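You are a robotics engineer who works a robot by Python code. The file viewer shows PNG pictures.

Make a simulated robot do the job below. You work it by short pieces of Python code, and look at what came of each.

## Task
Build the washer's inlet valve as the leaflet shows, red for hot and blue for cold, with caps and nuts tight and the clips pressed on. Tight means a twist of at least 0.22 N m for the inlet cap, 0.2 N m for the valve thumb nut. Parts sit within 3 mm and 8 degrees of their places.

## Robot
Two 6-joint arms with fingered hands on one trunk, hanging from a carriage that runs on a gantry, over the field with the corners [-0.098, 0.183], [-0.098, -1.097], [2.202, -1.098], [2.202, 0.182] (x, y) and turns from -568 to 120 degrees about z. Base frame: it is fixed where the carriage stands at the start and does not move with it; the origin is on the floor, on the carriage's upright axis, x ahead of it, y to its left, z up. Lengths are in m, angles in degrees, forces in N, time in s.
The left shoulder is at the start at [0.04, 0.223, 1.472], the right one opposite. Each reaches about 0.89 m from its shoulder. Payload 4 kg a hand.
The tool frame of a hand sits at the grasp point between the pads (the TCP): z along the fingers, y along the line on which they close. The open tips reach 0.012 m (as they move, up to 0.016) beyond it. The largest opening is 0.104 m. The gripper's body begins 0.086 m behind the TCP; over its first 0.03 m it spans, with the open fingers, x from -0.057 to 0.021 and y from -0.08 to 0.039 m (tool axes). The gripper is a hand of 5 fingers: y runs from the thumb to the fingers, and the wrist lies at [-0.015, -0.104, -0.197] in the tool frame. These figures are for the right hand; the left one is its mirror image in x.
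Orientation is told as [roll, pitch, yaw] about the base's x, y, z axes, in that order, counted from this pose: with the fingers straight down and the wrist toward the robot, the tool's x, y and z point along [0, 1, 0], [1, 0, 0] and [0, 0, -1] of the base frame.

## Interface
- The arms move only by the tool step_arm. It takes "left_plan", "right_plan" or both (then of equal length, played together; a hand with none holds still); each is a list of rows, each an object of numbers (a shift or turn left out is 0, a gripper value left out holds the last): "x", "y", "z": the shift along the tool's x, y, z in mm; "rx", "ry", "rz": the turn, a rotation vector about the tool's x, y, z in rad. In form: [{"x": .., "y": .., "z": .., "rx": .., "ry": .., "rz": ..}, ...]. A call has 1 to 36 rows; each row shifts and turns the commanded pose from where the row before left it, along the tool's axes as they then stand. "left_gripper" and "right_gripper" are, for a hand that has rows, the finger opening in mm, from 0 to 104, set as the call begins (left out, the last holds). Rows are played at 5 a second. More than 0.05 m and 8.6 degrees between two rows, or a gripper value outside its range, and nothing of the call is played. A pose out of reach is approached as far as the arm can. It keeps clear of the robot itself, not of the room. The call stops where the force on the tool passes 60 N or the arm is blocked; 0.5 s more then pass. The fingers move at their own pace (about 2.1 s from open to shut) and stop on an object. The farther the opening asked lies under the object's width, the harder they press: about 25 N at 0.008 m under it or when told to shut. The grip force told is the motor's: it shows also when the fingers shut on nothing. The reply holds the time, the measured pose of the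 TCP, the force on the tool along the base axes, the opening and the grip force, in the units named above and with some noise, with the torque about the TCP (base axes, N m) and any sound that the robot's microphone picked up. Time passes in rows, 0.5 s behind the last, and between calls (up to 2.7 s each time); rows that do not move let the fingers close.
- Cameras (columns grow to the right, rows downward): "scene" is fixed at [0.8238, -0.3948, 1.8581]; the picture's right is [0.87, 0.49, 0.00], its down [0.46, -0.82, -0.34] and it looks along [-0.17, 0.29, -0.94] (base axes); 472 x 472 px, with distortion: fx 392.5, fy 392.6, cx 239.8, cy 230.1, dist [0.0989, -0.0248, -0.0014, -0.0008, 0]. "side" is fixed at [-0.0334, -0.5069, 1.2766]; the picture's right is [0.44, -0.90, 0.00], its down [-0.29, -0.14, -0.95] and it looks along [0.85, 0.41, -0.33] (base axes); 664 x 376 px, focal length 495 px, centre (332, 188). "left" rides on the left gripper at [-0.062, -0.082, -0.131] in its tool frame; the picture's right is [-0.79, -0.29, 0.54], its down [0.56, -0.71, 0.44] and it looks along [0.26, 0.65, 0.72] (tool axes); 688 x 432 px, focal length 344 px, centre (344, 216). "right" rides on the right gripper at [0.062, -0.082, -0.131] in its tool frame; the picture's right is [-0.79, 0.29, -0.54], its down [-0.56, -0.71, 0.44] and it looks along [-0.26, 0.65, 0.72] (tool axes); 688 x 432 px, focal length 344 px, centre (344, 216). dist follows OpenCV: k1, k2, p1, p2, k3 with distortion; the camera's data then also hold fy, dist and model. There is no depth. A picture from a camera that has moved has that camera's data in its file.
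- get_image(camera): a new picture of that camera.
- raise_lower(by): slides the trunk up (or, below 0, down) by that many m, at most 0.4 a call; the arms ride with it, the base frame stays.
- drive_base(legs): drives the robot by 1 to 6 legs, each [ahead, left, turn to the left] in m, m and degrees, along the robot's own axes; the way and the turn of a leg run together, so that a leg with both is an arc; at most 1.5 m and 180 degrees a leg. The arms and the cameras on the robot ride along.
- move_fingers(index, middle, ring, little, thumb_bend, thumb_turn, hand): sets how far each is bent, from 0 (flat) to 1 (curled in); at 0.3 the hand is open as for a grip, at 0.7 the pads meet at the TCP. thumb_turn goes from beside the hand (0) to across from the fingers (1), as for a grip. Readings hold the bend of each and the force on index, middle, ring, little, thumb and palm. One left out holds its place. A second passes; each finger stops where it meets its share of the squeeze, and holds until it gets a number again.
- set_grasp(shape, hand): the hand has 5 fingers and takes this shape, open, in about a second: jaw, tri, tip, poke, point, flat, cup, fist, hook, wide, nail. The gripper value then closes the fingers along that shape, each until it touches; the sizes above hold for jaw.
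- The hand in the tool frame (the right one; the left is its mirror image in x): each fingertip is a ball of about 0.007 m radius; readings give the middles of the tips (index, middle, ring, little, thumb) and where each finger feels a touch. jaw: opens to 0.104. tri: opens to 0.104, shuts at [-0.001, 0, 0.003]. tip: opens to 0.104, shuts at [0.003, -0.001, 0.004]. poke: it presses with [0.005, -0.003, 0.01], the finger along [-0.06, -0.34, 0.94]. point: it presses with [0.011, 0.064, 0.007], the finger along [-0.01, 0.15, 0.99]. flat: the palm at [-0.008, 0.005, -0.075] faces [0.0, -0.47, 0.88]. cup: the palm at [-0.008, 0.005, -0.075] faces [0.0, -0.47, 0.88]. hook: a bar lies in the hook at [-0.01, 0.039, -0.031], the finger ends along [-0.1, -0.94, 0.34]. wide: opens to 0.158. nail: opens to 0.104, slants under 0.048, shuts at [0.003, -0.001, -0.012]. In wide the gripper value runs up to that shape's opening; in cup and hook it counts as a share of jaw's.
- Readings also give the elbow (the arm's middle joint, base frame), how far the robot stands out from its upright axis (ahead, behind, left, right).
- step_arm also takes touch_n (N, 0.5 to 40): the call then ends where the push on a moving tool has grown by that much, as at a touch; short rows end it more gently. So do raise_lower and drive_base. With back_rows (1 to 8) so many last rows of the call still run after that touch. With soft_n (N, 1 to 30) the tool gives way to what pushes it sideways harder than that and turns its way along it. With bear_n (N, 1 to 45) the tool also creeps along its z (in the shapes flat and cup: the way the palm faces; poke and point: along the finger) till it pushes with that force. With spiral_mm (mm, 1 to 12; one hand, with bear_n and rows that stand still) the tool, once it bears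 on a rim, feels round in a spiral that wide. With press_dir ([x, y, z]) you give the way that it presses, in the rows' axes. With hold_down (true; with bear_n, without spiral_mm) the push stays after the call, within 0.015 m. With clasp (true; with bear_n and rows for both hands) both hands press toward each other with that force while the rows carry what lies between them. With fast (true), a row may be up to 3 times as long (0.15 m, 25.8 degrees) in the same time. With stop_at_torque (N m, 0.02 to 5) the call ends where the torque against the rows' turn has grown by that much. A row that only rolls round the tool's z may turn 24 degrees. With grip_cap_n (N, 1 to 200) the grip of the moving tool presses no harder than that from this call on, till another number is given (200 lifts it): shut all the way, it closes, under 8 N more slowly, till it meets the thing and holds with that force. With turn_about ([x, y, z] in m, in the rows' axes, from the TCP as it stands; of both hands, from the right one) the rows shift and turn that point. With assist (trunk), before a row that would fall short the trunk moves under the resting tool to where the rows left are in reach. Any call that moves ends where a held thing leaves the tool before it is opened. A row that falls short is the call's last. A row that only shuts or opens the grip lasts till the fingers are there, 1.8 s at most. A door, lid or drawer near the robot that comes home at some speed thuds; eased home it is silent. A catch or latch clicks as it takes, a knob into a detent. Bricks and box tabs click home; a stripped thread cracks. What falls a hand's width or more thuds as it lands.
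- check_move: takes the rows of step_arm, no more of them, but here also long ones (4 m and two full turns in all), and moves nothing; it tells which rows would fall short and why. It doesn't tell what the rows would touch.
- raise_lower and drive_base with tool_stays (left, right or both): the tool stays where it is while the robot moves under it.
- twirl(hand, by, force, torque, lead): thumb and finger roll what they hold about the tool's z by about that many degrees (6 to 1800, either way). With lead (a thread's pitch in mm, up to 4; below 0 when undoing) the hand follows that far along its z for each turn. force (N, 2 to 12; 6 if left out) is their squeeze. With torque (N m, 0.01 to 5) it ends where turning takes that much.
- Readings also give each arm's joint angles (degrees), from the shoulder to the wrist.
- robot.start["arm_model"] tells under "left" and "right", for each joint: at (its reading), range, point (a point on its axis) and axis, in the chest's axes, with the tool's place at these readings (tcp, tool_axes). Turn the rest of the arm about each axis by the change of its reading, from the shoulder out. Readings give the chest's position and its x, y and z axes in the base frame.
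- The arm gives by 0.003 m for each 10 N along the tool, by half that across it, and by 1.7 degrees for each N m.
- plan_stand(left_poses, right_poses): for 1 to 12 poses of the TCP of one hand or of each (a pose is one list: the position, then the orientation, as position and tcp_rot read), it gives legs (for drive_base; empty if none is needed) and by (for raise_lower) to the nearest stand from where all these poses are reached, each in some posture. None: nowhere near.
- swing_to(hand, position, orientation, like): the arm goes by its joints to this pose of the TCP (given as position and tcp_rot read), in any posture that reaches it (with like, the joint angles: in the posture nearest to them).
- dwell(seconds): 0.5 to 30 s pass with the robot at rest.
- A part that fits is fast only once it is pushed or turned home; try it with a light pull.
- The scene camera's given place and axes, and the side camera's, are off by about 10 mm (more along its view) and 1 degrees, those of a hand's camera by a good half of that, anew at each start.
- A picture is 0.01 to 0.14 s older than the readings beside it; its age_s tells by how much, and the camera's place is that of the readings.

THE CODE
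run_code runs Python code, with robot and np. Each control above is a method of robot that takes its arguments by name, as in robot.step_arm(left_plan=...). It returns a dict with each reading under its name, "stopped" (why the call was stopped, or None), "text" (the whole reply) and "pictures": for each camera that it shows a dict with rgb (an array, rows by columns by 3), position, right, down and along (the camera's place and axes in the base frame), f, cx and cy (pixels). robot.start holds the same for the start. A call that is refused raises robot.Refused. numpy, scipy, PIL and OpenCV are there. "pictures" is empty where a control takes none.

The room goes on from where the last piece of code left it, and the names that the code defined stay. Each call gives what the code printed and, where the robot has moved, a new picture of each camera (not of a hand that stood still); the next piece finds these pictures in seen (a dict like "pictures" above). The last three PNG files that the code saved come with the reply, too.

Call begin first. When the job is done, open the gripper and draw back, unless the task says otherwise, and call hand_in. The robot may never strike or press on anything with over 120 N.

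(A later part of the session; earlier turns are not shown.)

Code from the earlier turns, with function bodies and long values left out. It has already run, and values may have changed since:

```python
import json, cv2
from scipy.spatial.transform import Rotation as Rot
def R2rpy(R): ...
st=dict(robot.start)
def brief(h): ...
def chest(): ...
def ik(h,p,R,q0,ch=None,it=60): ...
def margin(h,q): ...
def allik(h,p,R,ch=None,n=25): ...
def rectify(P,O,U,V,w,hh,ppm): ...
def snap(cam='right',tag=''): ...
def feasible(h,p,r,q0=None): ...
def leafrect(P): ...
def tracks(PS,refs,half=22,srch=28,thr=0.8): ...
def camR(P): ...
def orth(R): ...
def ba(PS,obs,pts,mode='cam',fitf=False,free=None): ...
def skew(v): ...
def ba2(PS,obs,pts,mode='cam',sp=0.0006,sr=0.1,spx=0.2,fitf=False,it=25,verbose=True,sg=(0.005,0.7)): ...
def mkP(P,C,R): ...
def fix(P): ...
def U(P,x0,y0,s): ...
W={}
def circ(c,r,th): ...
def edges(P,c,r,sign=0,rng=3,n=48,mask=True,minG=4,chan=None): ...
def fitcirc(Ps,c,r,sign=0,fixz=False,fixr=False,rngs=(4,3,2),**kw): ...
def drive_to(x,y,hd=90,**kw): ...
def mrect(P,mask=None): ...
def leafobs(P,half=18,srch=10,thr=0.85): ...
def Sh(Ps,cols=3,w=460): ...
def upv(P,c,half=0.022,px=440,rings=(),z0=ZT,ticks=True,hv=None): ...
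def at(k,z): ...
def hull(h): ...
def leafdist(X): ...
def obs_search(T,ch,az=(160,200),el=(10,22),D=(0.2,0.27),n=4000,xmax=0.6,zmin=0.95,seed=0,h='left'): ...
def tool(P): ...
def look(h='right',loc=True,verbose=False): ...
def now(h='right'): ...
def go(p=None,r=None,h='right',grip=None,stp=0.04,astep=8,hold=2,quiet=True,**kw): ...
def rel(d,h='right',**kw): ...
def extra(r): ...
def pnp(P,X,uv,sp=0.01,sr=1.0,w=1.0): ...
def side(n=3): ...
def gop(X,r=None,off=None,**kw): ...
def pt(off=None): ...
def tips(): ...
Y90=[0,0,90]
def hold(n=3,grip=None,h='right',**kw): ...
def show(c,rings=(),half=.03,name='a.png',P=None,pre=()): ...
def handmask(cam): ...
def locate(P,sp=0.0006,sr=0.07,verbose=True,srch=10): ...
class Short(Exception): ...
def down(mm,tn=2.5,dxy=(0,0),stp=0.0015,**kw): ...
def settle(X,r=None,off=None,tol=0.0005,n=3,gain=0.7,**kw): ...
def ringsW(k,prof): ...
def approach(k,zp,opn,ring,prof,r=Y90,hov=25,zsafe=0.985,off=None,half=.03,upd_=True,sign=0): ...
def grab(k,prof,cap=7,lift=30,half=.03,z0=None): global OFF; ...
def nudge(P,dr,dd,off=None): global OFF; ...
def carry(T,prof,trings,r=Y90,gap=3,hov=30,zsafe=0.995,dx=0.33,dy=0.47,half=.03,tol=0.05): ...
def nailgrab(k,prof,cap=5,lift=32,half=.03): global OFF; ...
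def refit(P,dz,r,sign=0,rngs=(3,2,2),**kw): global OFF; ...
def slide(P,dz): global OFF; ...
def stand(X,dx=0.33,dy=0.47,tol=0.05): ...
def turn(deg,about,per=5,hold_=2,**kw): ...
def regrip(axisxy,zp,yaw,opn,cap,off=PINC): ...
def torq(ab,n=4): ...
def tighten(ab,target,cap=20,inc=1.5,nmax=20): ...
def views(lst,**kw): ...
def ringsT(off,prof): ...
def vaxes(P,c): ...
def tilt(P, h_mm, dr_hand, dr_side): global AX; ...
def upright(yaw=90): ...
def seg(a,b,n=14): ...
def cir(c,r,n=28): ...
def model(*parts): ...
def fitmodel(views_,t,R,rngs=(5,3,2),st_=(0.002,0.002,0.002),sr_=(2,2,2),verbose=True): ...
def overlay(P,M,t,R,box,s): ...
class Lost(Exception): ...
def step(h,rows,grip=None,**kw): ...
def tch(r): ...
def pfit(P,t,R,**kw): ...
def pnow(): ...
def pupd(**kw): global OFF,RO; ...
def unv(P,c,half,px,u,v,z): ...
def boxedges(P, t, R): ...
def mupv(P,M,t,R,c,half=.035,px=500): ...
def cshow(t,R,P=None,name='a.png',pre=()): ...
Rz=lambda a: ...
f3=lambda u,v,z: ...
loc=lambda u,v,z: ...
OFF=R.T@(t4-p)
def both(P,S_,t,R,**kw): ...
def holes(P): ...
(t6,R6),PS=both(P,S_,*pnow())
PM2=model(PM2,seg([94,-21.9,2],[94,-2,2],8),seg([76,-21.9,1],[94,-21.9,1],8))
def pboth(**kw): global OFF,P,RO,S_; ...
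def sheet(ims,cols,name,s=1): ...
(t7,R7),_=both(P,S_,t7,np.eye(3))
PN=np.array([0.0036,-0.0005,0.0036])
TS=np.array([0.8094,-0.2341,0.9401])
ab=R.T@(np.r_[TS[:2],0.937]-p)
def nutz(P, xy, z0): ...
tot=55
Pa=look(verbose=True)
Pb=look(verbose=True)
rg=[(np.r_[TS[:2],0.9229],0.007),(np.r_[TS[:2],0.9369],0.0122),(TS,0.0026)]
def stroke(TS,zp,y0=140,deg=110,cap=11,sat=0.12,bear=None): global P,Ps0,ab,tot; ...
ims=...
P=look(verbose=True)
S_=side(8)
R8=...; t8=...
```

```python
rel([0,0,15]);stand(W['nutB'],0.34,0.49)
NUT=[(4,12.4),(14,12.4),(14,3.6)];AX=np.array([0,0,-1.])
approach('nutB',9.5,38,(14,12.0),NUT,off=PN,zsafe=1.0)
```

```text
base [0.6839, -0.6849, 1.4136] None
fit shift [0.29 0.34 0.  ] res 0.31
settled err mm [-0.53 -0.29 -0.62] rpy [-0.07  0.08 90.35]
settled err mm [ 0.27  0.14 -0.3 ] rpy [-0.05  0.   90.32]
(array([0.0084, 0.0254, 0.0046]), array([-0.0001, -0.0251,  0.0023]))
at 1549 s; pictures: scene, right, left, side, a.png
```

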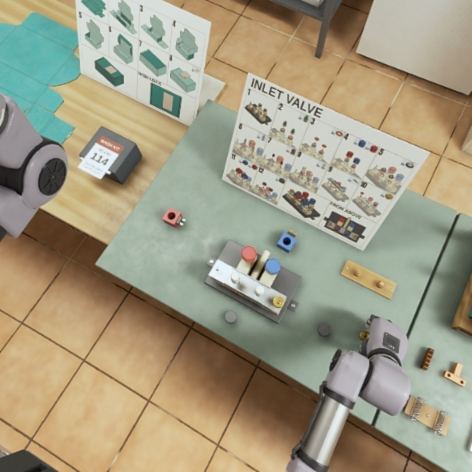

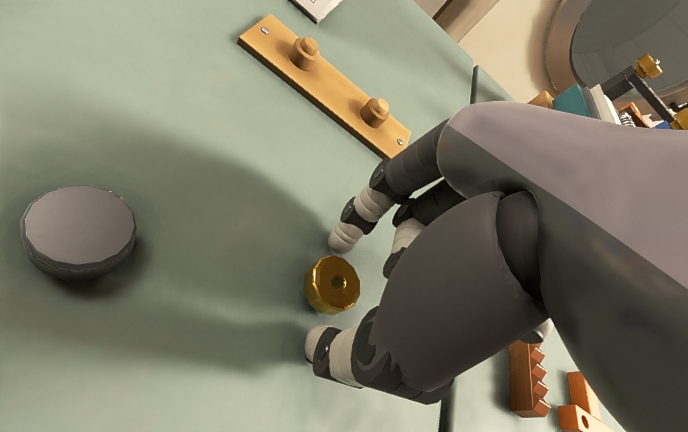

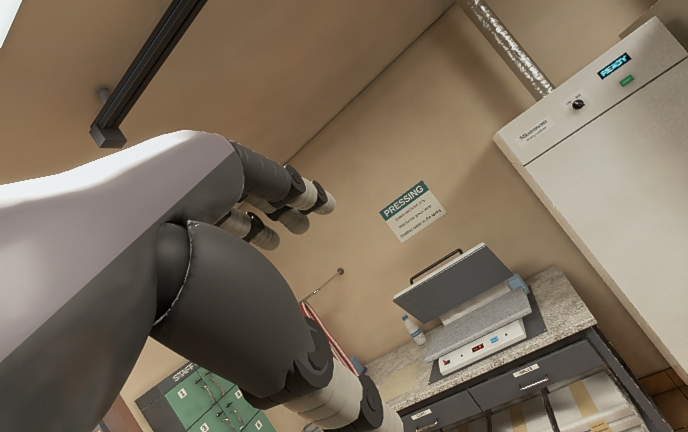

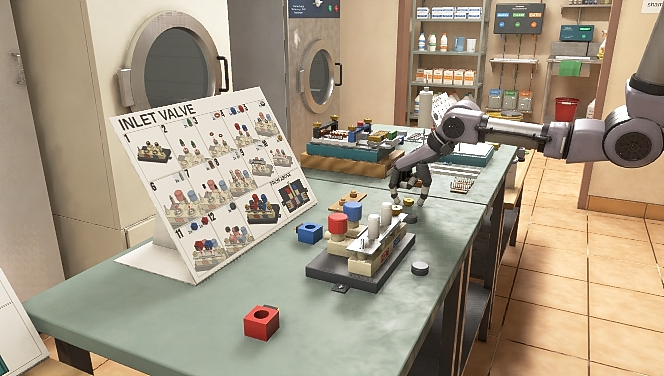

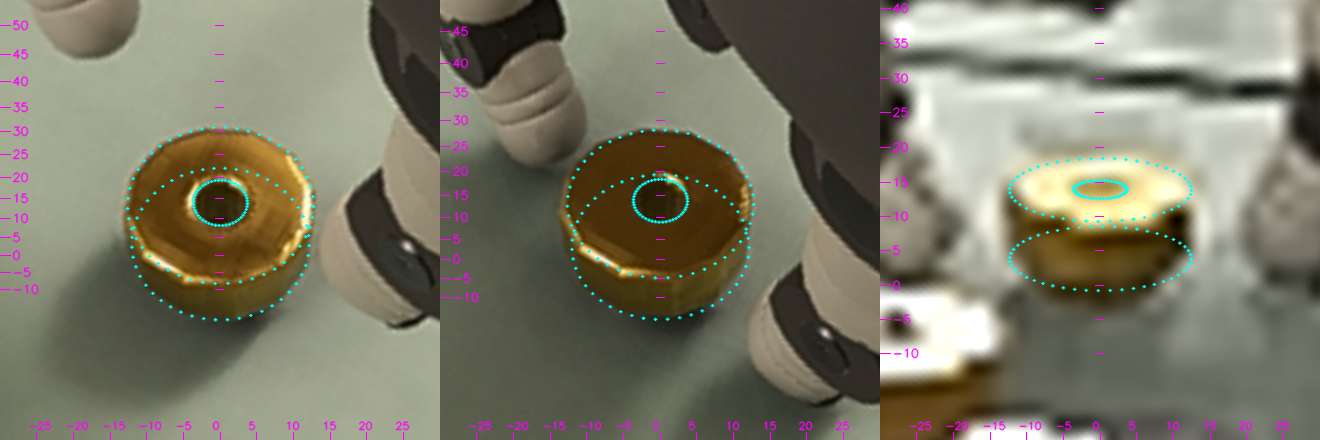

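```python
P=grab('nutB',NUT,cap=8,lift=30)
```

```text
right t 1550.6 p [1.0274, -0.1951, 0.8726] r [0.0, 0.0, 90.4] F [-0.2, 0.4, 1.2] T [0.0, -0.02, 0.03] w 0.0214 g 8.2 ff [8.7, 0.0, 0.1, 0.0, 7.3, 0.0] stop None
(array([0.0077, 0.0149, 0.0042]), array([-0.0002, -0.018 ,  0.0033])) ['right_touch: [[0.0056, 0.0121, 0.0052], -, -, -, [0.0018, -0.0153, 0.0036]]']
OFF [ 0.0039 -0.0006  0.0128]
right t 1551.9 p [1.0268, -0.1953, 0.9023] r [-0.1, 0.0, 90.4] F [-0.2, -0.1, -0.5] T [0.05, -0.05, -0.01] w 0.0214 g 8.0 ff [7.1, 0.0, 0.0, 0.1, 7.0, 0.0] stop None
at 1552 s; pictures: scene, right, side, b.png
```

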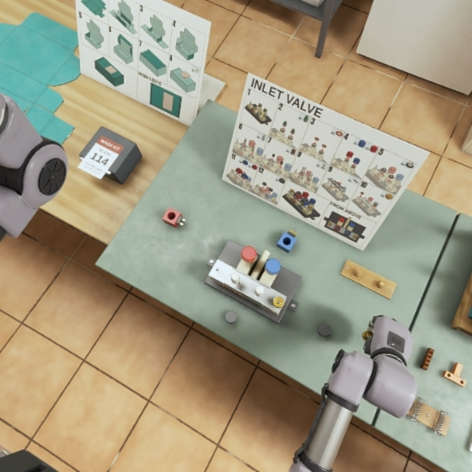

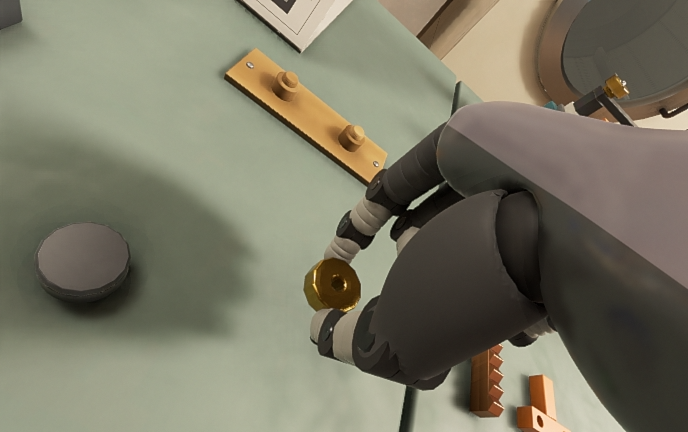

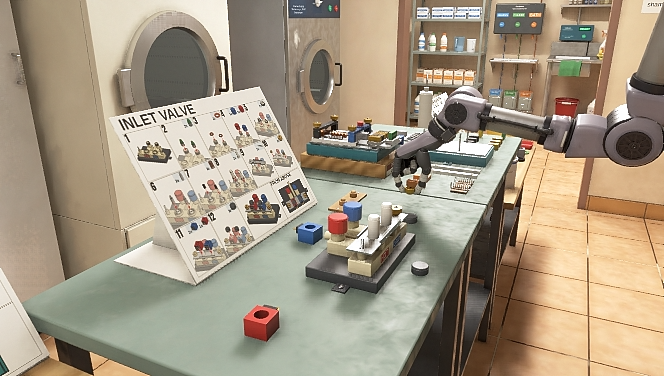

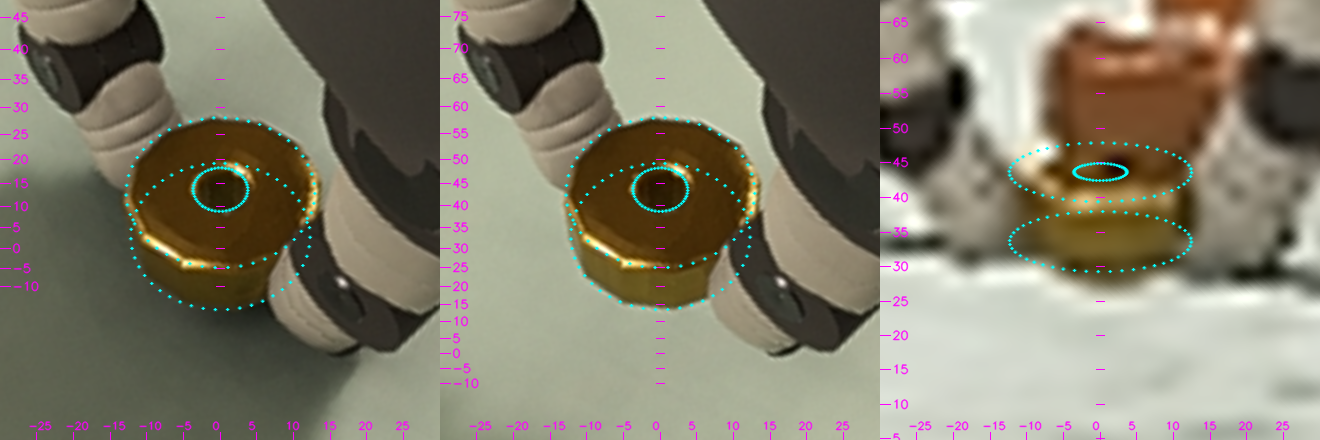

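```python
nudge(P,0.3,0.0)
TL=np.array([0.6453,-0.2342,0.9403]);TR_=TS.copy()
NUT=[(0,7),(4,12.4),(14,12.4),(14,3.6)]
P=carry(TL,NUT,[(TL,0.0026),(np.r_[TL[:2],0.9235],0.00375)],gap=3,hov=25,zsafe=1.0,dx=0.36,dy=0.50,half=.025)
```

```text
OFF [ 0.0036 -0.0008  0.0128]
base [0.2891, -0.7354, 1.4138] None
loc n 70 0 d [ 0.32  0.11 -0.  ] [-0.02  0.02 -0.02]
settled err mm [ 0.51 -0.13  0.32] rpy [-0.09  0.07 89.9 ]
settled err mm [ 0.26  0.39 -0.1 ] rpy [-0.05  0.01 89.96]
right t 1561.3 p [0.6491, -0.2338, 0.9557] r [-0.1, 0.1, 89.9] F [-0.1, -0.5, 0.0] T [-0.02, 0.0, 0.01] w 0.0214 g 8.2 ff [7.0, 0.0, 0.1, 0.1, 6.9, 0.0] stop None
at 1561 s; pictures: scene, right, left, side, a.png
```

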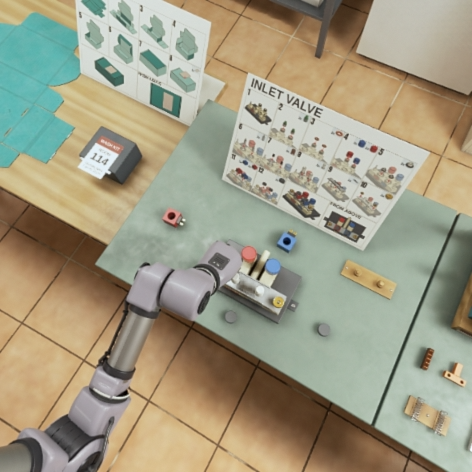

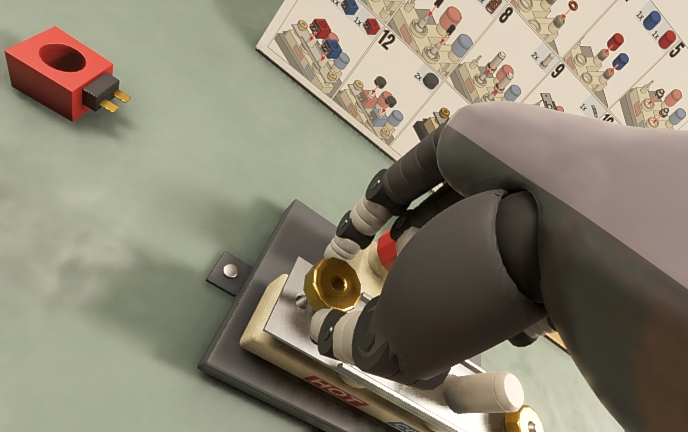

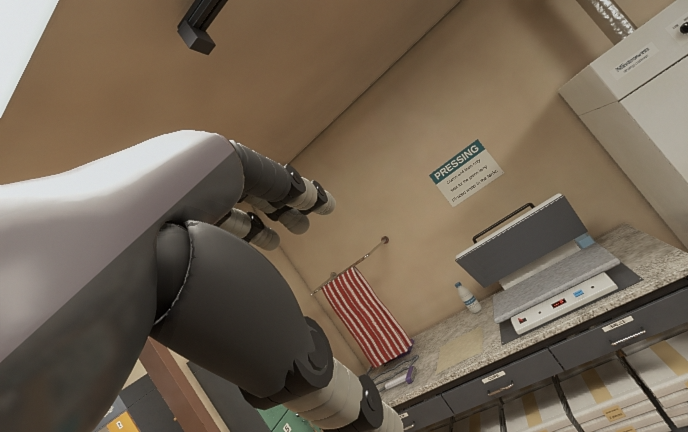

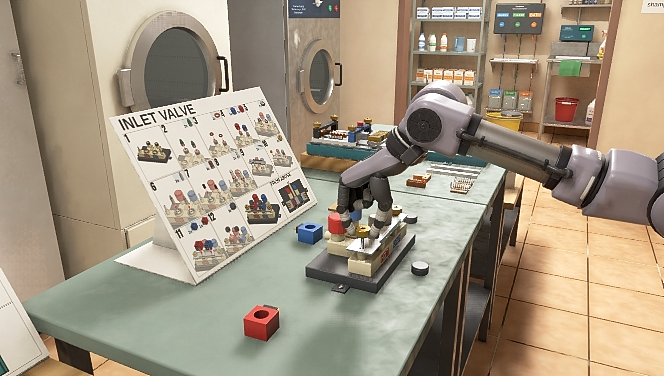

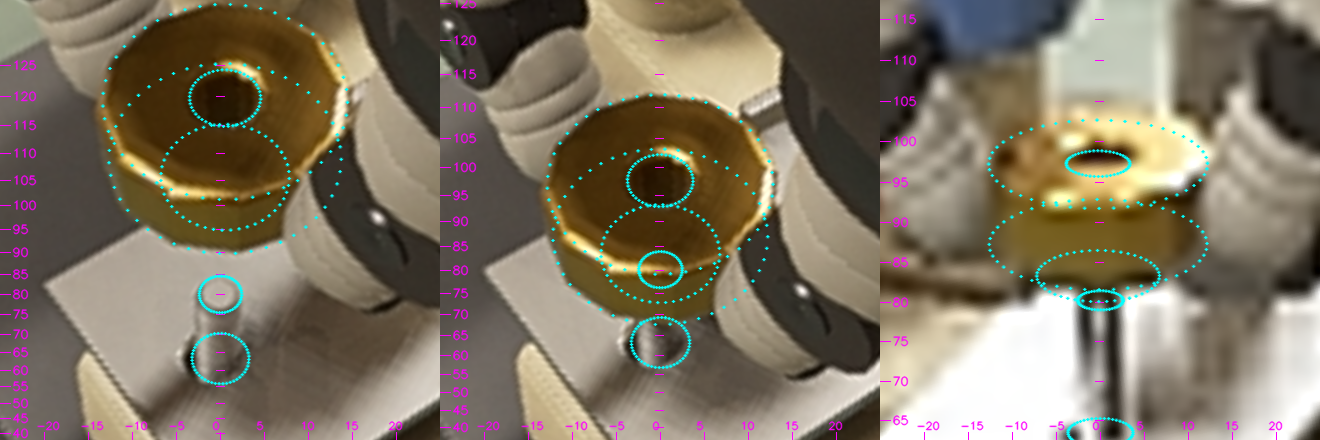

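```python
e=(TL-pt(OFF))*1000
r=down(22,2.0,dxy=(e[0]*0.7,e[1]*0.7),stp=0.001);P=look();print(pt(OFF));i0=upv(P,TL,.025,rings=ringsT(OFF,NUT))
if pt(OFF)[2]<0.930:
    hold(3,0,grip_cap_n=11);P=look();p,R=now();ab=R.T@(np.r_[TL[:2],0.937]-p);print(ab)
    r=turn(50,ab,per=4,bear_n=3,stop_at_torque=0.15);P=look();print(pt(OFF),tch(r));tot=50
show(TL,ringsT(OFF,NUT),P=P,half=.025,pre=[i0]);None
```

```text
right t 1565.7 p [0.6485, -0.232, 0.9388] r [-0.1, 0.1, 89.9] F [0.3, 0.2, -1.7] T [0.04, 0.01, -0.03] w 0.0213 g 8.3 ff [7.3, 0.0, 0.0, 0.1, 6.7, 0.2] stop stopped in row 19 (right hand): the force on the tool changed by as much as was asked; the commanded pose now lies on the row's line, as far along as the tool got
[ 0.645  -0.2336  0.9263]
[ 0.0035 -0.0011  0.002 ]
right t 1569.6 p [0.6485, -0.2355, 0.937] r [0.1, 0.0, 40.1] F [0.5, -0.8, 2.7] T [0.01, 0.01, 0.0] w 0.0199 g 11.2 ff [10.0, 0.0, 0.0, 0.0, 10.7, 0.0] stop None
[ 0.6454 -0.2335  0.925 ] ['right_touch: [[0.0046, 0.0114, 0.0043], -, -, -, [0.0014, -0.014, 0.0027]]']
at 1570 s; pictures: scene, right, side, a.png
```

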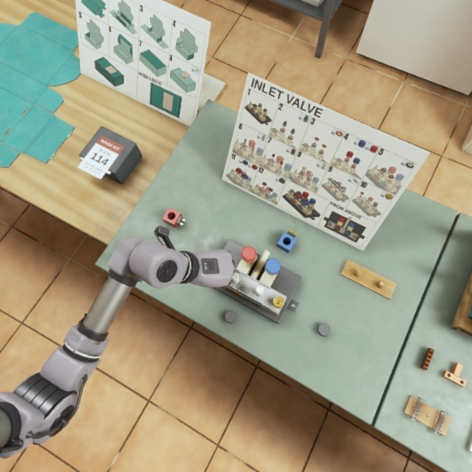

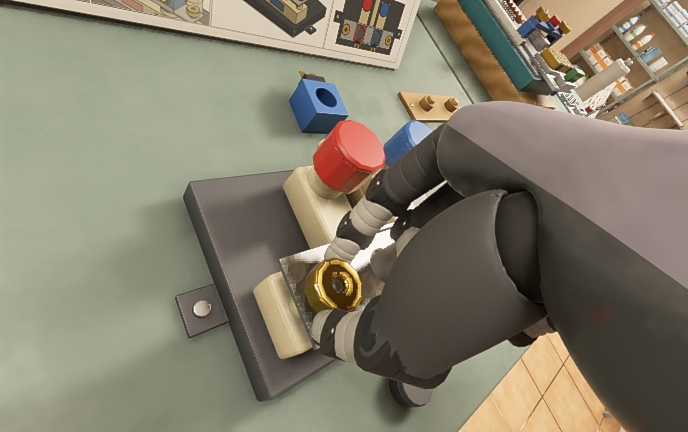

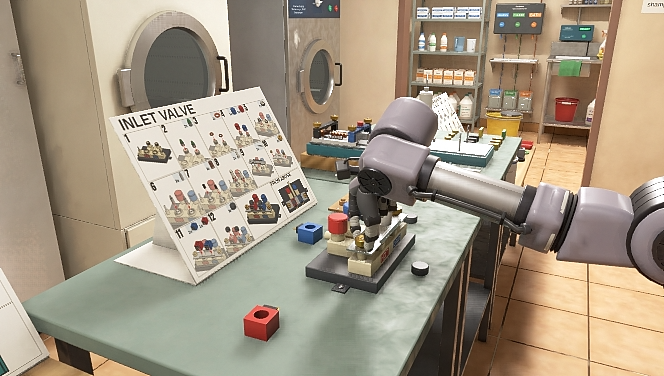

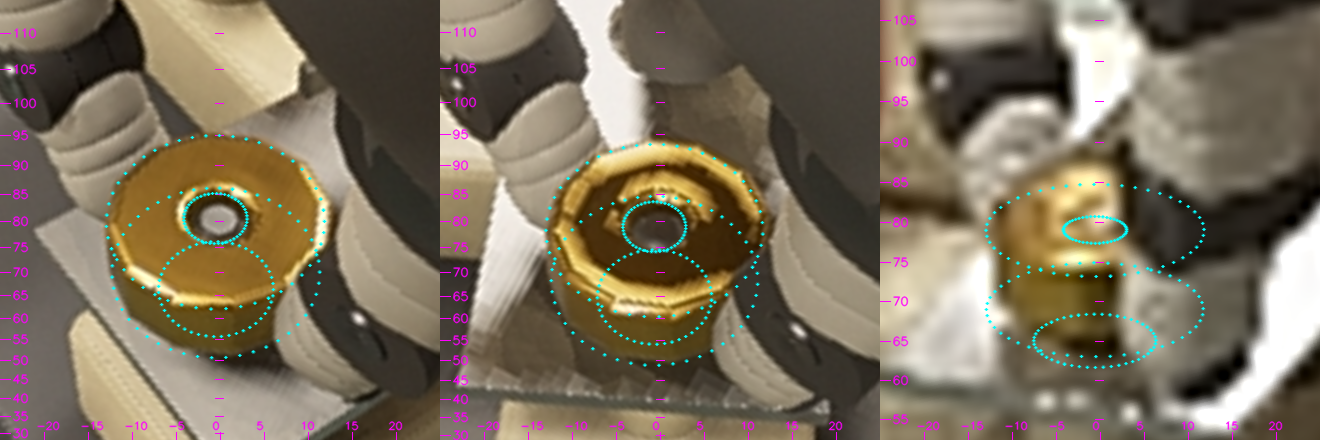

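```python
ims=[]
for i in range(7):
    r=stroke(TL,0.9355-0.0003*i,deg=100,bear=3 if i<2 else None)
    ims+=[cv2.resize(Q['rgb'][245:335,290:380],None,fx=3,fy=3,interpolation=cv2.INTER_CUBIC) for Q in(Ps0,)]
    if r['stopped']: break
sheet(ims,7,'a.png')
```

```text
settled err mm [-0.14 -0.66  0.02] rpy [  0.    -0.46 139.9 ]
right t 1577.8 p [0.6466, -0.2317, 0.9385] r [0.0, -0.5, 139.8] F [-0.9, -0.2, 0.0] T [0.01, 0.01, -0.02] w 0.0196 g 11.2 ff [9.9, 0.1, 0.0, 0.0, 9.0, 0.0] stop None
right t 1583.4 p [0.6481, -0.2352, 0.9376] r [0.3, -0.1, 39.9] F [-0.8, -0.4, 3.0] T [0.02, 0.04, 0.03] w 0.0187 g 10.6 ff [9.8, 0.0, 0.1, 0.1, 11.4, 0.0] stop None
total 150 torque 0.031
settled err mm [ 0.85  0.2  -0.01] rpy [ -0.03  -0.06 140.18]
right t 1593.9 p [0.6477, -0.2311, 0.9391] r [0.0, -0.1, 140.0] F [-1.5, 0.4, -0.4] T [0.01, 0.05, 0.0] w 0.0198 g 10.9 ff [10.1, 0.1, 0.0, 0.0, 9.0, 0.0] stop None
right t 1599.5 p [0.6479, -0.2361, 0.936] r [0.3, -0.3, 39.8] F [0.5, -0.1, 2.9] T [0.01, 0.0, 0.01] w 0.0198 g 10.9 ff [10.9, 0.0, 0.0, 0.1, 10.4, 0.1] stop None
total 250 torque -0.008
settled err mm [-0.57  0.23 -0.02] rpy [ -0.08  -0.17 140.2 ]
right t 1610.6 p [0.6461, -0.2305, 0.9377] r [-0.1, -0.2, 140.2] F [-1.2, 1.2, -0.8] T [-0.01, 0.02, 0.02] w 0.02 g 10.9 ff [10.4, 0.1, 0.0, 0.1, 9.6, 0.0] stop None
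right t 1616.1 p [0.6495, -0.2357, 0.9378] r [-0.1, 0.0, 40.1] F [-1.3, -0.8, -0.5] T [0.01, 0.02, 0.06] w 0.0192 g 11.4 ff [9.6, 0.0, 0.0, 0.1, 11.0, 0.1] stop None
total 350 torque 0.06
settled err mm [-0.11  0.2  -0.87] rpy [  0.13  -0.34 139.92]
right t 1626.8 p [0.6466, -0.2311, 0.9367] r [0.1, -0.4, 139.9] F [-1.3, 0.4, 0.8] T [0.0, -0.01, -0.03] w 0.0197 g 10.6 ff [11.1, 0.1, 0.0, 0.0, 10.6, 0.0] stop None
right t 1632.3 p [0.6476, -0.238, 0.9373] r [0.0, 0.1, 39.9] F [-0.5, -0.7, 0.0] T [0.0, -0.02, 0.06] w 0.0182 g 10.7 ff [10.1, 0.0, 0.0, 0.1, 10.3, 0.0] stop None
total 450 torque 0.029
settled err mm [-0.07 -0.14 -0.69] rpy [  0.17  -0.27 140.01]
right t 1642.0 p [0.6465, -0.2313, 0.9369] r [0.3, -0.3, 140.0] F [-2.4, -0.9, 0.3] T [0.01, 0.01, -0.01] w 0.0179 g 11.0 ff [10.9, 0.0, 0.1, 0.0, 10.1, 0.0] stop None
right t 1647.5 p [0.6469, -0.2358, 0.9378] r [0.1, 0.0, 40.2] F [0.1, -0.3, -0.4] T [-0.01, -0.04, 0.02] w 0.0189 g 11.2 ff [10.4, 0.0, 0.1, 0.0, 11.2, 0.0] stop None
total 550 torque 0.038
settled err mm [-1.03  1.79 -0.16] rpy [  0.19  -0.3  140.01]
right t 1657.7 p [0.6458, -0.2296, 0.9371] r [0.1, -0.4, 140.0] F [-1.7, 1.2, -0.6] T [0.05, 0.04, -0.04] w 0.0192 g 11.2 ff [10.6, 0.1, 0.1, 0.0, 8.9, 0.0] stop None
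right t 1663.3 p [0.6516, -0.2372, 0.9381] r [0.2, 0.0, 40.0] F [-1.6, -0.5, 0.1] T [0.02, -0.01, 0.05] w 0.0175 g 4.9 ff [4.4, 0.0, 0.0, 0.0, 5.2, 0.0] stop None
total 650 torque 0.024
settled err mm [ 0.82 -0.01 -0.25] rpy [ -0.06   0.06 140.11]
right t 1673.6 p [0.6469, -0.2312, 0.9368] r [0.0, 0.1, 140.0] F [-1.9, -0.6, -0.4] T [0.01, 0.04, -0.02] w 0.018 g 11.2 ff [11.2, 0.1, 0.0, 0.1, 9.3, 0.0] stop None
right t 1679.1 p [0.6486, -0.2348, 0.9369] r [-0.4, 0.2, 40.3] F [0.2, 0.3, -1.0] T [0.0, 0.02, 0.01] w 0.0178 g 10.0 ff [10.4, 0.0, 0.1, 0.0, 10.4, 0.0] stop None
total 750 torque 0.022
at 1680 s; pictures: scene, side, a.png
```

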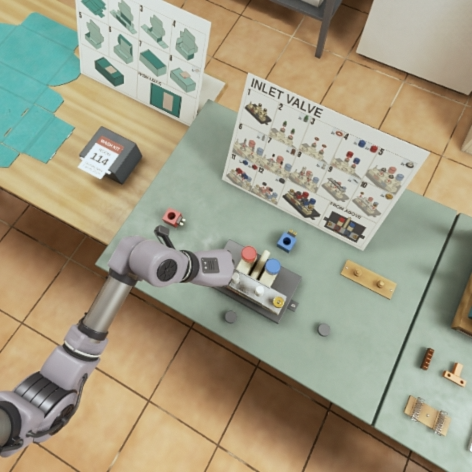

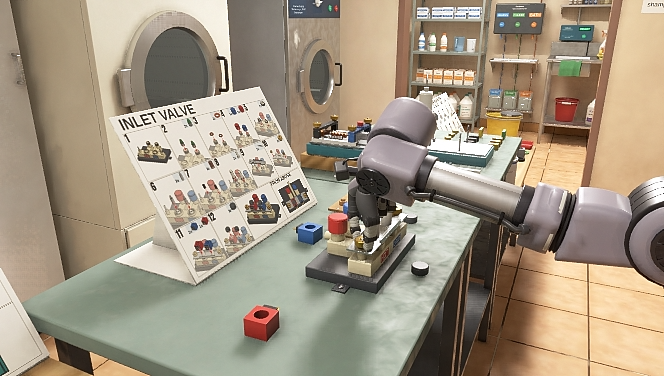

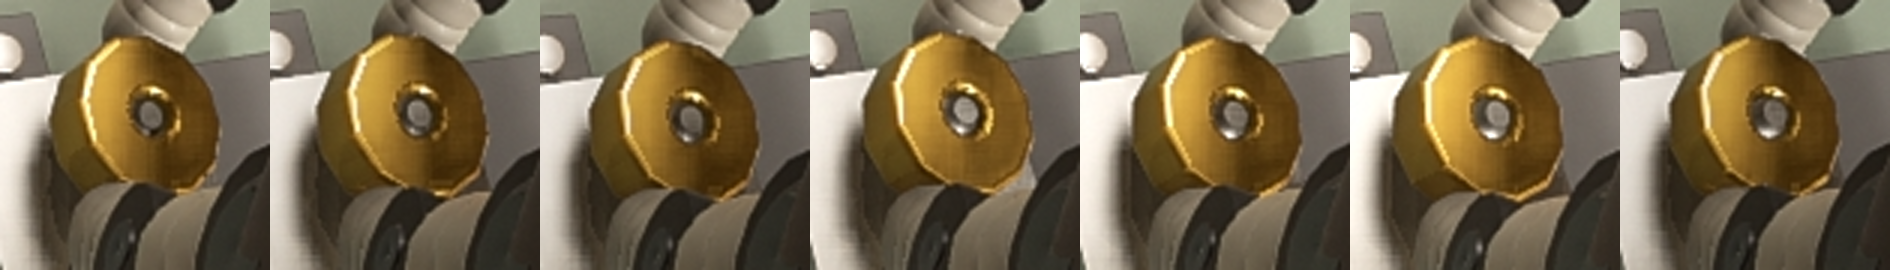

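```python
ims=[]
for i in range(10):
    r=stroke(TL,0.9335,deg=100)
    ims+=[cv2.resize(Q['rgb'][245:335,290:380],None,fx=3,fy=3,interpolation=cv2.INTER_CUBIC) for Q in(Ps0,)]
    if r['stopped'] or torq(ab,3)>0.1: break
sheet(ims,5,'a.png')
```

```text
settled err mm [-1.29 -0.1   0.69] rpy [  0.07   0.26 139.85]
right t 1689.6 p [0.6462, -0.2316, 0.9371] r [0.1, 0.3, 139.9] F [-0.3, -0.7, 0.5] T [0.02, 0.0, -0.05] w 0.0205 g 10.9 ff [9.5, 0.0, 0.0, 0.0, 10.0, 0.0] stop None
right t 1695.1 p [0.6481, -0.2355, 0.937] r [-0.4, 0.1, 40.1] F [-2.2, -4.1, 1.3] T [-0.03, 0.03, 0.04] w 0.0185 g 11.3 ff [8.3, 0.0, 0.0, 0.0, 12.5, 0.0] stop None
total 849 torque 0.057
settled err mm [-0.76 -0.02  0.38] rpy [ -0.07   0.13 139.61]
right t 1707.6 p [0.6455, -0.2316, 0.937] r [-0.1, 0.2, 139.6] F [-0.7, -0.8, 0.5] T [-0.02, 0.0, 0.01] w 0.0204 g 11.4 ff [9.7, 0.0, 0.0, 0.0, 9.0, 0.0] stop None
right t 1713.1 p [0.6472, -0.2371, 0.9369] r [-0.5, -0.2, 39.5] F [-0.7, -0.4, 0.2] T [0.0, -0.03, 0.05] w 0.0209 g 11.2 ff [8.8, 0.0, 0.1, 0.0, 9.4, 0.1] stop None
total 950 torque 0.022
settled err mm [-0.14  0.13  0.02] rpy [  0.25   0.13 140.13]
right t 1724.0 p [0.6465, -0.231, 0.9373] r [0.3, 0.2, 140.0] F [-1.5, 0.3, -0.2] T [-0.01, -0.02, -0.02] w 0.021 g 11.1 ff [9.8, 0.0, 0.0, 0.0, 8.9, 0.1] stop None
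right t 1729.5 p [0.649, -0.237, 0.9359] r [-0.2, 0.0, 40.3] F [0.2, -1.3, -0.5] T [0.02, -0.01, 0.04] w 0.0209 g 4.7 ff [3.5, 0.0, 0.0, 0.0, 4.3, 0.0] stop None
total 1049 torque 0.02
settled err mm [-0.24  0.08  0.46] rpy [  0.11   0.25 139.63]
right t 1741.3 p [0.6465, -0.2315, 0.9368] r [0.1, 0.2, 139.6] F [-1.8, -0.2, 0.1] T [0.01, 0.04, -0.06] w 0.0194 g 10.5 ff [10.4, 0.1, 0.0, 0.0, 9.7, 0.0] stop None
right t 1746.8 p [0.6487, -0.237, 0.9365] r [-0.6, 0.1, 39.6] F [-2.1, -1.9, 0.9] T [0.0, 0.0, 0.05] w 0.0185 g 10.8 ff [9.3, 0.0, 0.0, 0.1, 11.8, 0.0] stop None
total 1149 torque 0.033
settled err mm [-1.23 -0.43 -1.11] rpy [  0.26   0.18 140.13]
right t 1758.6 p [0.6454, -0.2318, 0.9354] r [0.1, 0.1, 140.0] F [-0.4, -1.2, -0.9] T [0.0, 0.02, -0.03] w 0.0212 g 10.7 ff [9.1, 0.1, 0.0, 0.0, 9.2, 0.0] stop None
right t 1764.9 p [0.6479, -0.2353, 0.9371] r [-0.3, 0.1, 40.1] F [0.5, -0.2, 0.4] T [-0.02, -0.01, 0.06] w 0.0199 g 11.6 ff [9.1, 0.0, 0.0, 0.1, 9.7, 0.0] stop None
total 1249 torque 0.043
settled err mm [-0.6   0.04  0.12] rpy [  0.09   0.41 139.86]
right t 1776.2 p [0.6464, -0.2305, 0.9372] r [0.1, 0.4, 139.8] F [-1.1, -0.3, 0.0] T [0.02, 0.0, -0.03] w 0.0215 g 10.6 ff [9.4, 0.0, 0.1, 0.0, 9.2, 0.1] stop None
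right t 1784.1 p [0.6486, -0.2358, 0.9368] r [-0.3, 0.1, 39.9] F [-1.4, -1.2, 0.2] T [-0.03, 0.02, 0.11] w 0.0195 g 10.9 ff [9.2, 0.0, 0.0, 0.0, 11.4, 0.1] stop None
total 1349 torque 0.081
settled err mm [-0.74 -0.99  1.62] rpy [  0.05   0.2  139.82]
right t 1795.4 p [0.6472, -0.232, 0.9386] r [0.0, 0.2, 139.7] F [0.1, -1.3, -0.1] T [0.02, 0.01, -0.04] w 0.0207 g 11.1 ff [9.8, 0.1, 0.1, 0.0, 9.8, 0.1] stop None
right t 1801.4 p [0.6479, -0.2335, 0.938] r [-0.4, 0.3, 72.9] F [1.1, -1.6, 1.1] T [-0.07, -0.03, 0.09] w 0.0211 g 11.0 ff [8.9, 0.1, 0.0, 0.1, 11.2, 0.1] stop stopped in row 18 (right hand): the torque grew by the amount asked; the commanded pose is now the measured one
total 1416 torque 0.11
at 1802 s; pictures: scene, right, side, a.png
```

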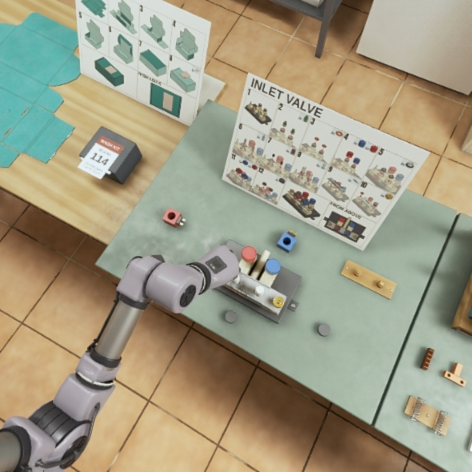

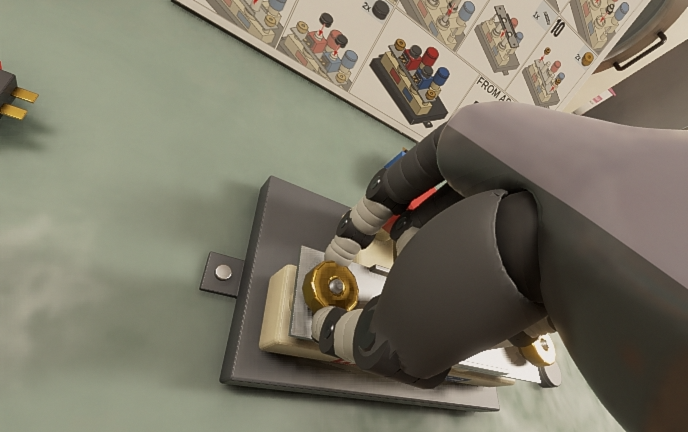

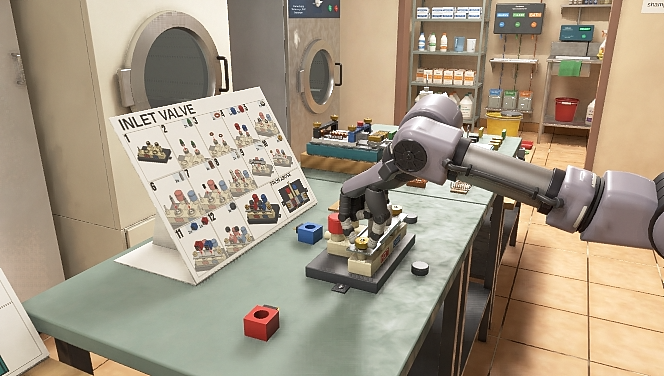

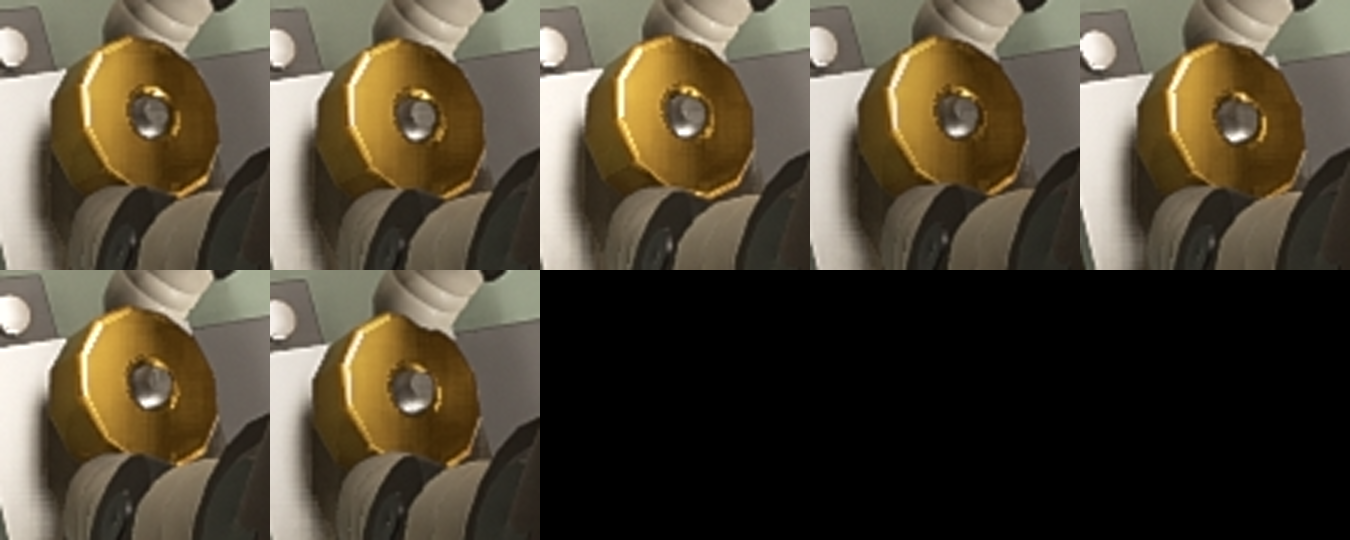

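```python
ab,P=regrip(TL,0.9328,130,36,12,off=PN);print(ab,tch(hold(2)))
t=tighten(ab,0.2,cap=20,inc=3,nmax=20);P=look()
sheet([upv(P,TL,.025),upv(side(),TL,.025)],3,'a.png')
```

```text
settled err mm [ 0.42  0.31 -0.27] rpy [ -0.22   0.25 130.09]
right t 1809.3 p [0.649, -0.232, 0.9356] r [-0.1, 0.3, 129.9] F [0.2, -0.4, 0.0] T [-0.01, -0.01, -0.05] w 0.0225 g 11.8 ff [9.7, 0.0, 0.1, 0.0, 10.3, 0.0] stop None
[0.004  0.0003 0.0032] ['right_touch: [[0.0071, 0.0117, 0.003], -, -, -, [0.0001, -0.0115, 0.0027]]']
start -0.078 20.2 [17.1, 0.0, 0.1, 0.0, 17.8, 0.0]
127.4 -0.001 [0.0, 1.1, 0.4] [17.6, 18.0] 0.02
124.4 0.047 [0.9, 0.0, -0.3] [17.5, 17.9] 0.0201
121.3 0.104 [0.7, 0.1, 0.5] [18.1, 18.4] 0.02
118.3 0.104 [1.1, 0.6, -0.4] [18.3, 18.7] 0.02
115.4 0.114 [-0.9, -0.4, -0.5] [19.0, 19.0] 0.0206
112.4 0.13 [1.6, -0.3, 0.4] [17.6, 19.2] 0.0206
109.5 0.118 [1.0, -0.4, 0.0] [18.5, 18.7] 0.0206
106.2 0.118 [-0.5, -0.1, 0.0] [18.1, 17.7] 0.0203
103.4 0.15 [0.5, 0.7, 0.1] [18.3, 18.0] 0.0201
100.4 0.11 [1.1, 0.9, 0.4] [18.0, 17.7] 0.0201
97.4 0.117 [-0.1, 0.8, 0.1] [18.0, 17.8] 0.0201
94.2 0.123 [0.5, 0.5, 0.0] [18.0, 17.8] 0.0201
91.4 0.14 [-1.3, 0.1, -0.6] [18.2, 17.7] 0.0201
88.6 0.135 [-0.2, 0.8, 0.6] [18.2, 17.9] 0.0201
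85.4 0.125 [0.6, 0.1, -0.3] [18.4, 17.7] 0.0201
82.6 0.135 [1.2, 0.7, 0.5] [18.3, 17.9] 0.0201
79.5 0.138 [-0.1, 0.3, -0.1] [18.3, 17.8] 0.0201
76.3 0.144 [1.6, -0.5, -0.2] [18.3, 18.0] 0.0201
73.4 0.15 [0.8, 0.8, -0.6] [18.4, 17.9] 0.0201
70.6 0.139 [-0.2, 0.5, 0.3] [18.5, 18.1] 0.0201
at 1867 s; pictures: scene, side, a.png
```

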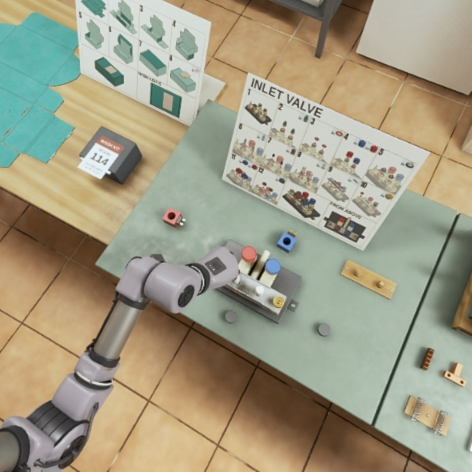

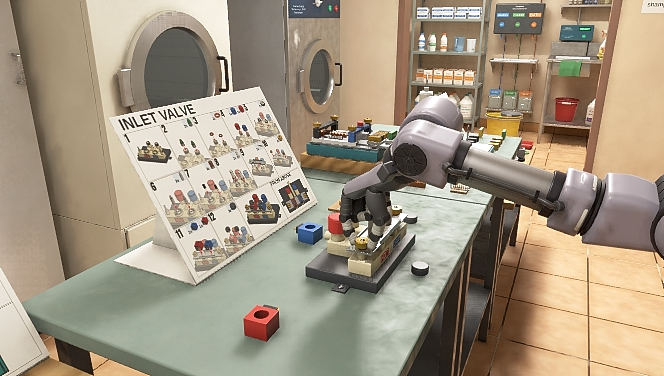

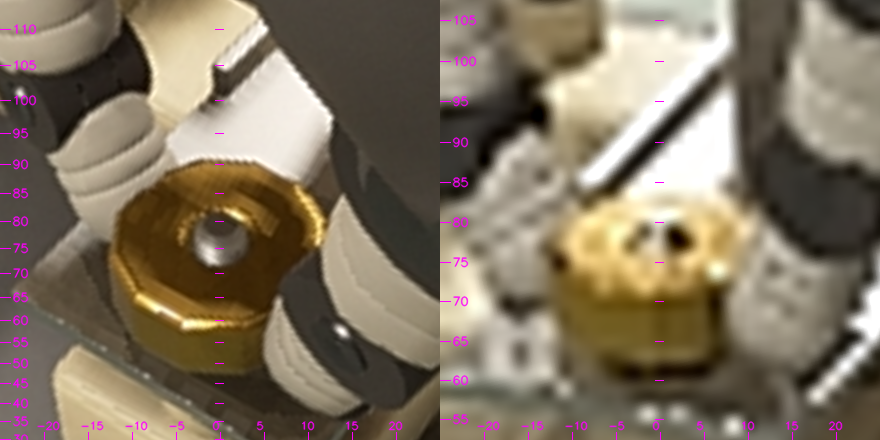

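```python
def tight2(T,zp,target,y0=138,y1=42,inc=5,cap=20):
    global ab,P
    ab,P=regrip(T,zp,y0,36,12,off=PN);hold(4,0,grip_cap_n=cap);P0=look();log=[];t=torq(ab,2)
    while st['right_tcp_rot'][2]-inc>y1-1:
        r=step('right',[{'rz':float(np.radians(inc/2))}]*2+[{'x':0}],turn_about=[float(ab[0]),float(ab[1]),0.0])
        t=torq(ab,3);log.append((st['right_tcp_rot'][2],round(t,3)))
        if t>=target:
            t=torq(ab,6);log.append(('again',round(t,3)))
            if t>=target-0.005: break
    print(log);brief('right');P=look()
    sheet([cv2.resize(Q['rgb'][235:345,280:390],None,fx=4,fy=4,interpolation=cv2.INTER_CUBIC) for Q in(P0,P)],2,'a.png');return t
t=tight2(TL,0.9326,0.19)
```

```text
settled err mm [0.12 0.13 0.28] rpy [ -0.15   0.03 137.71]
right t 1876.2 p [0.6475, -0.2321, 0.936] r [-0.1, 0.0, 137.7] F [-0.2, -0.5, 0.0] T [0.04, 0.02, -0.08] w 0.0235 g 11.1 ff [9.6, 0.0, 0.0, 0.0, 10.1, 0.0] stop None
[(133.0, -0.017), (128.3, 0.043), (122.9, 0.104), (118.2, 0.142), (113.1, 0.127), (108.2, 0.136), (103.3, 0.164), (97.9, 0.132), (93.0, 0.153), (88.3, 0.187), (83.1, 0.17), (78.3, 0.167), (73.3, 0.175), (68.1, 0.147), (63.2, 0.196), ('again', 0.182), (58.1, 0.163), (53.5, 0.238), ('again', 0.202)]
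right t 1923.1 p [0.6478, -0.2361, 0.9371] r [-0.2, 0.0, 53.5] F [-0.5, -2.3, 0.6] T [-0.03, 0.03, 0.22] w 0.019 g 20.3 ff [19.3, 0.0, 0.1, 0.0, 21.3, 0.0] stop None
at 1923 s; pictures: scene, right, side, a.png
```

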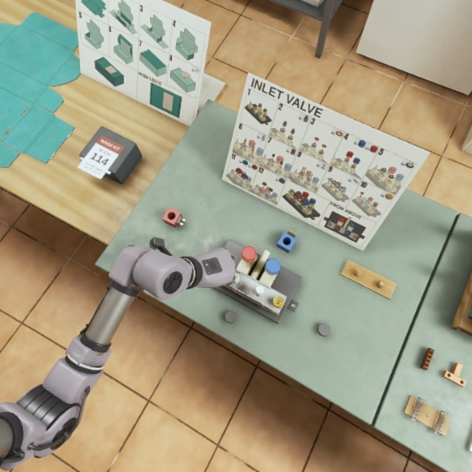

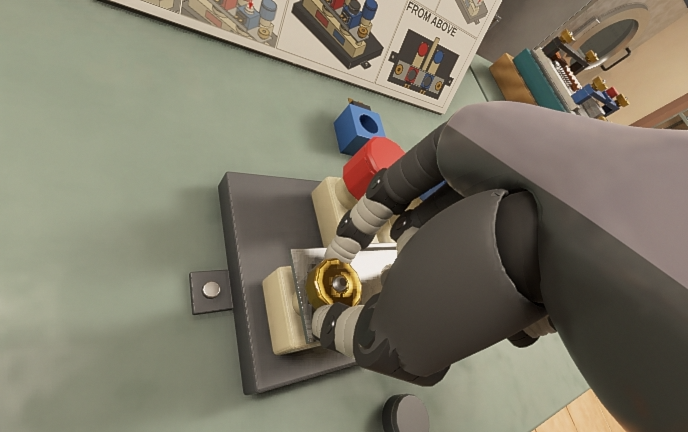

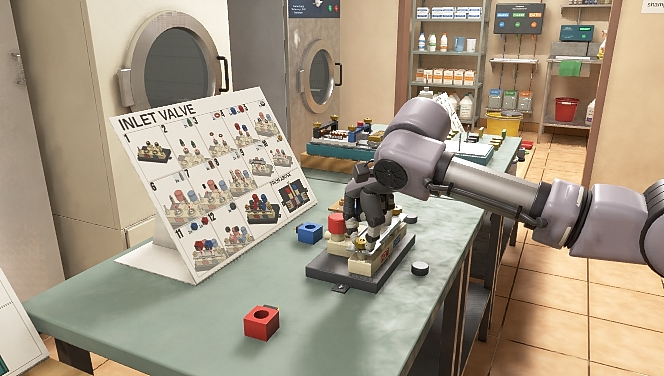

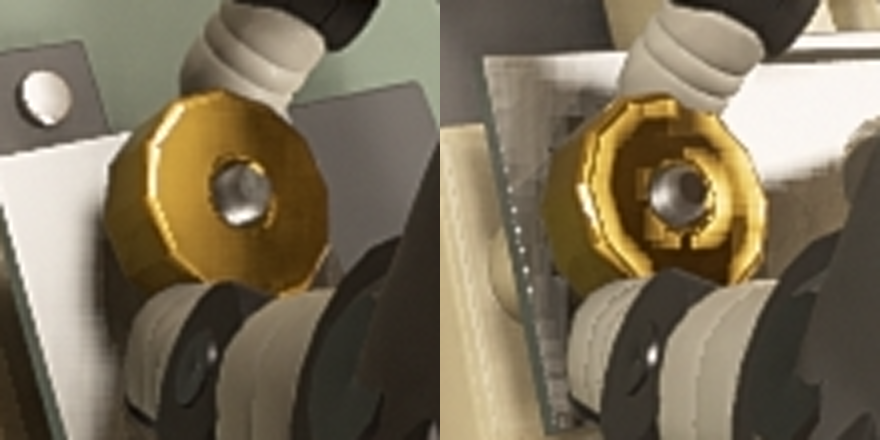

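```python
def tonut(T):
    hold(4,36);look();p,R=now();go([p[0],p[1],0.99],stp=0.012,touch_n=4);go(None,[0,0,110]);stand(T,0.36,0.50);look()
    gop(np.r_[T[:2],0.965],[0,0,110],PN,stp=0.02);settle(np.r_[T[:2],0.96],[0,0,110],PN,n=1,tol=0.001);r=gop(np.r_[T[:2],0.9335],None,PN,stp=0.008,touch_n=3);assert not r['stopped']
tonut(TR_);t=tight2(TR_,0.9326,0.25,y1=32)
```

```text
base [0.4503, -0.7358, 1.4138] None
settled err mm [-0.63  0.23  0.82] rpy [ -0.08   0.19 109.69]
settled err mm [-0.21  0.19  0.13] rpy [ -0.14  -0.23 138.36]
right t 1942.7 p [0.8106, -0.2317, 0.9351] r [0.0, -0.2, 138.4] F [-1.8, -2.1, -0.3] T [0.01, 0.04, -0.01] w 0.0216 g 11.7 ff [10.1, 0.0, 0.0, 0.1, 10.0, 0.0] stop None
[(133.8, 0.175), (128.2, 0.059), (123.5, 0.1), (118.5, 0.162), (113.7, 0.206), (108.5, 0.075), (103.6, 0.08), (98.7, 0.13), (93.9, 0.273), ('again', 0.303)]
right t 1968.2 p [0.8123, -0.2315, 0.938] r [0.4, 0.0, 94.1] F [0.9, 0.0, 0.7] T [0.0, 0.0, 0.34] w 0.0178 g 20.0 ff [22.5, 0.0, 0.0, 0.0, 22.7, 0.0] stop None
at 1968 s; pictures: scene, right, left, side, a.png
```

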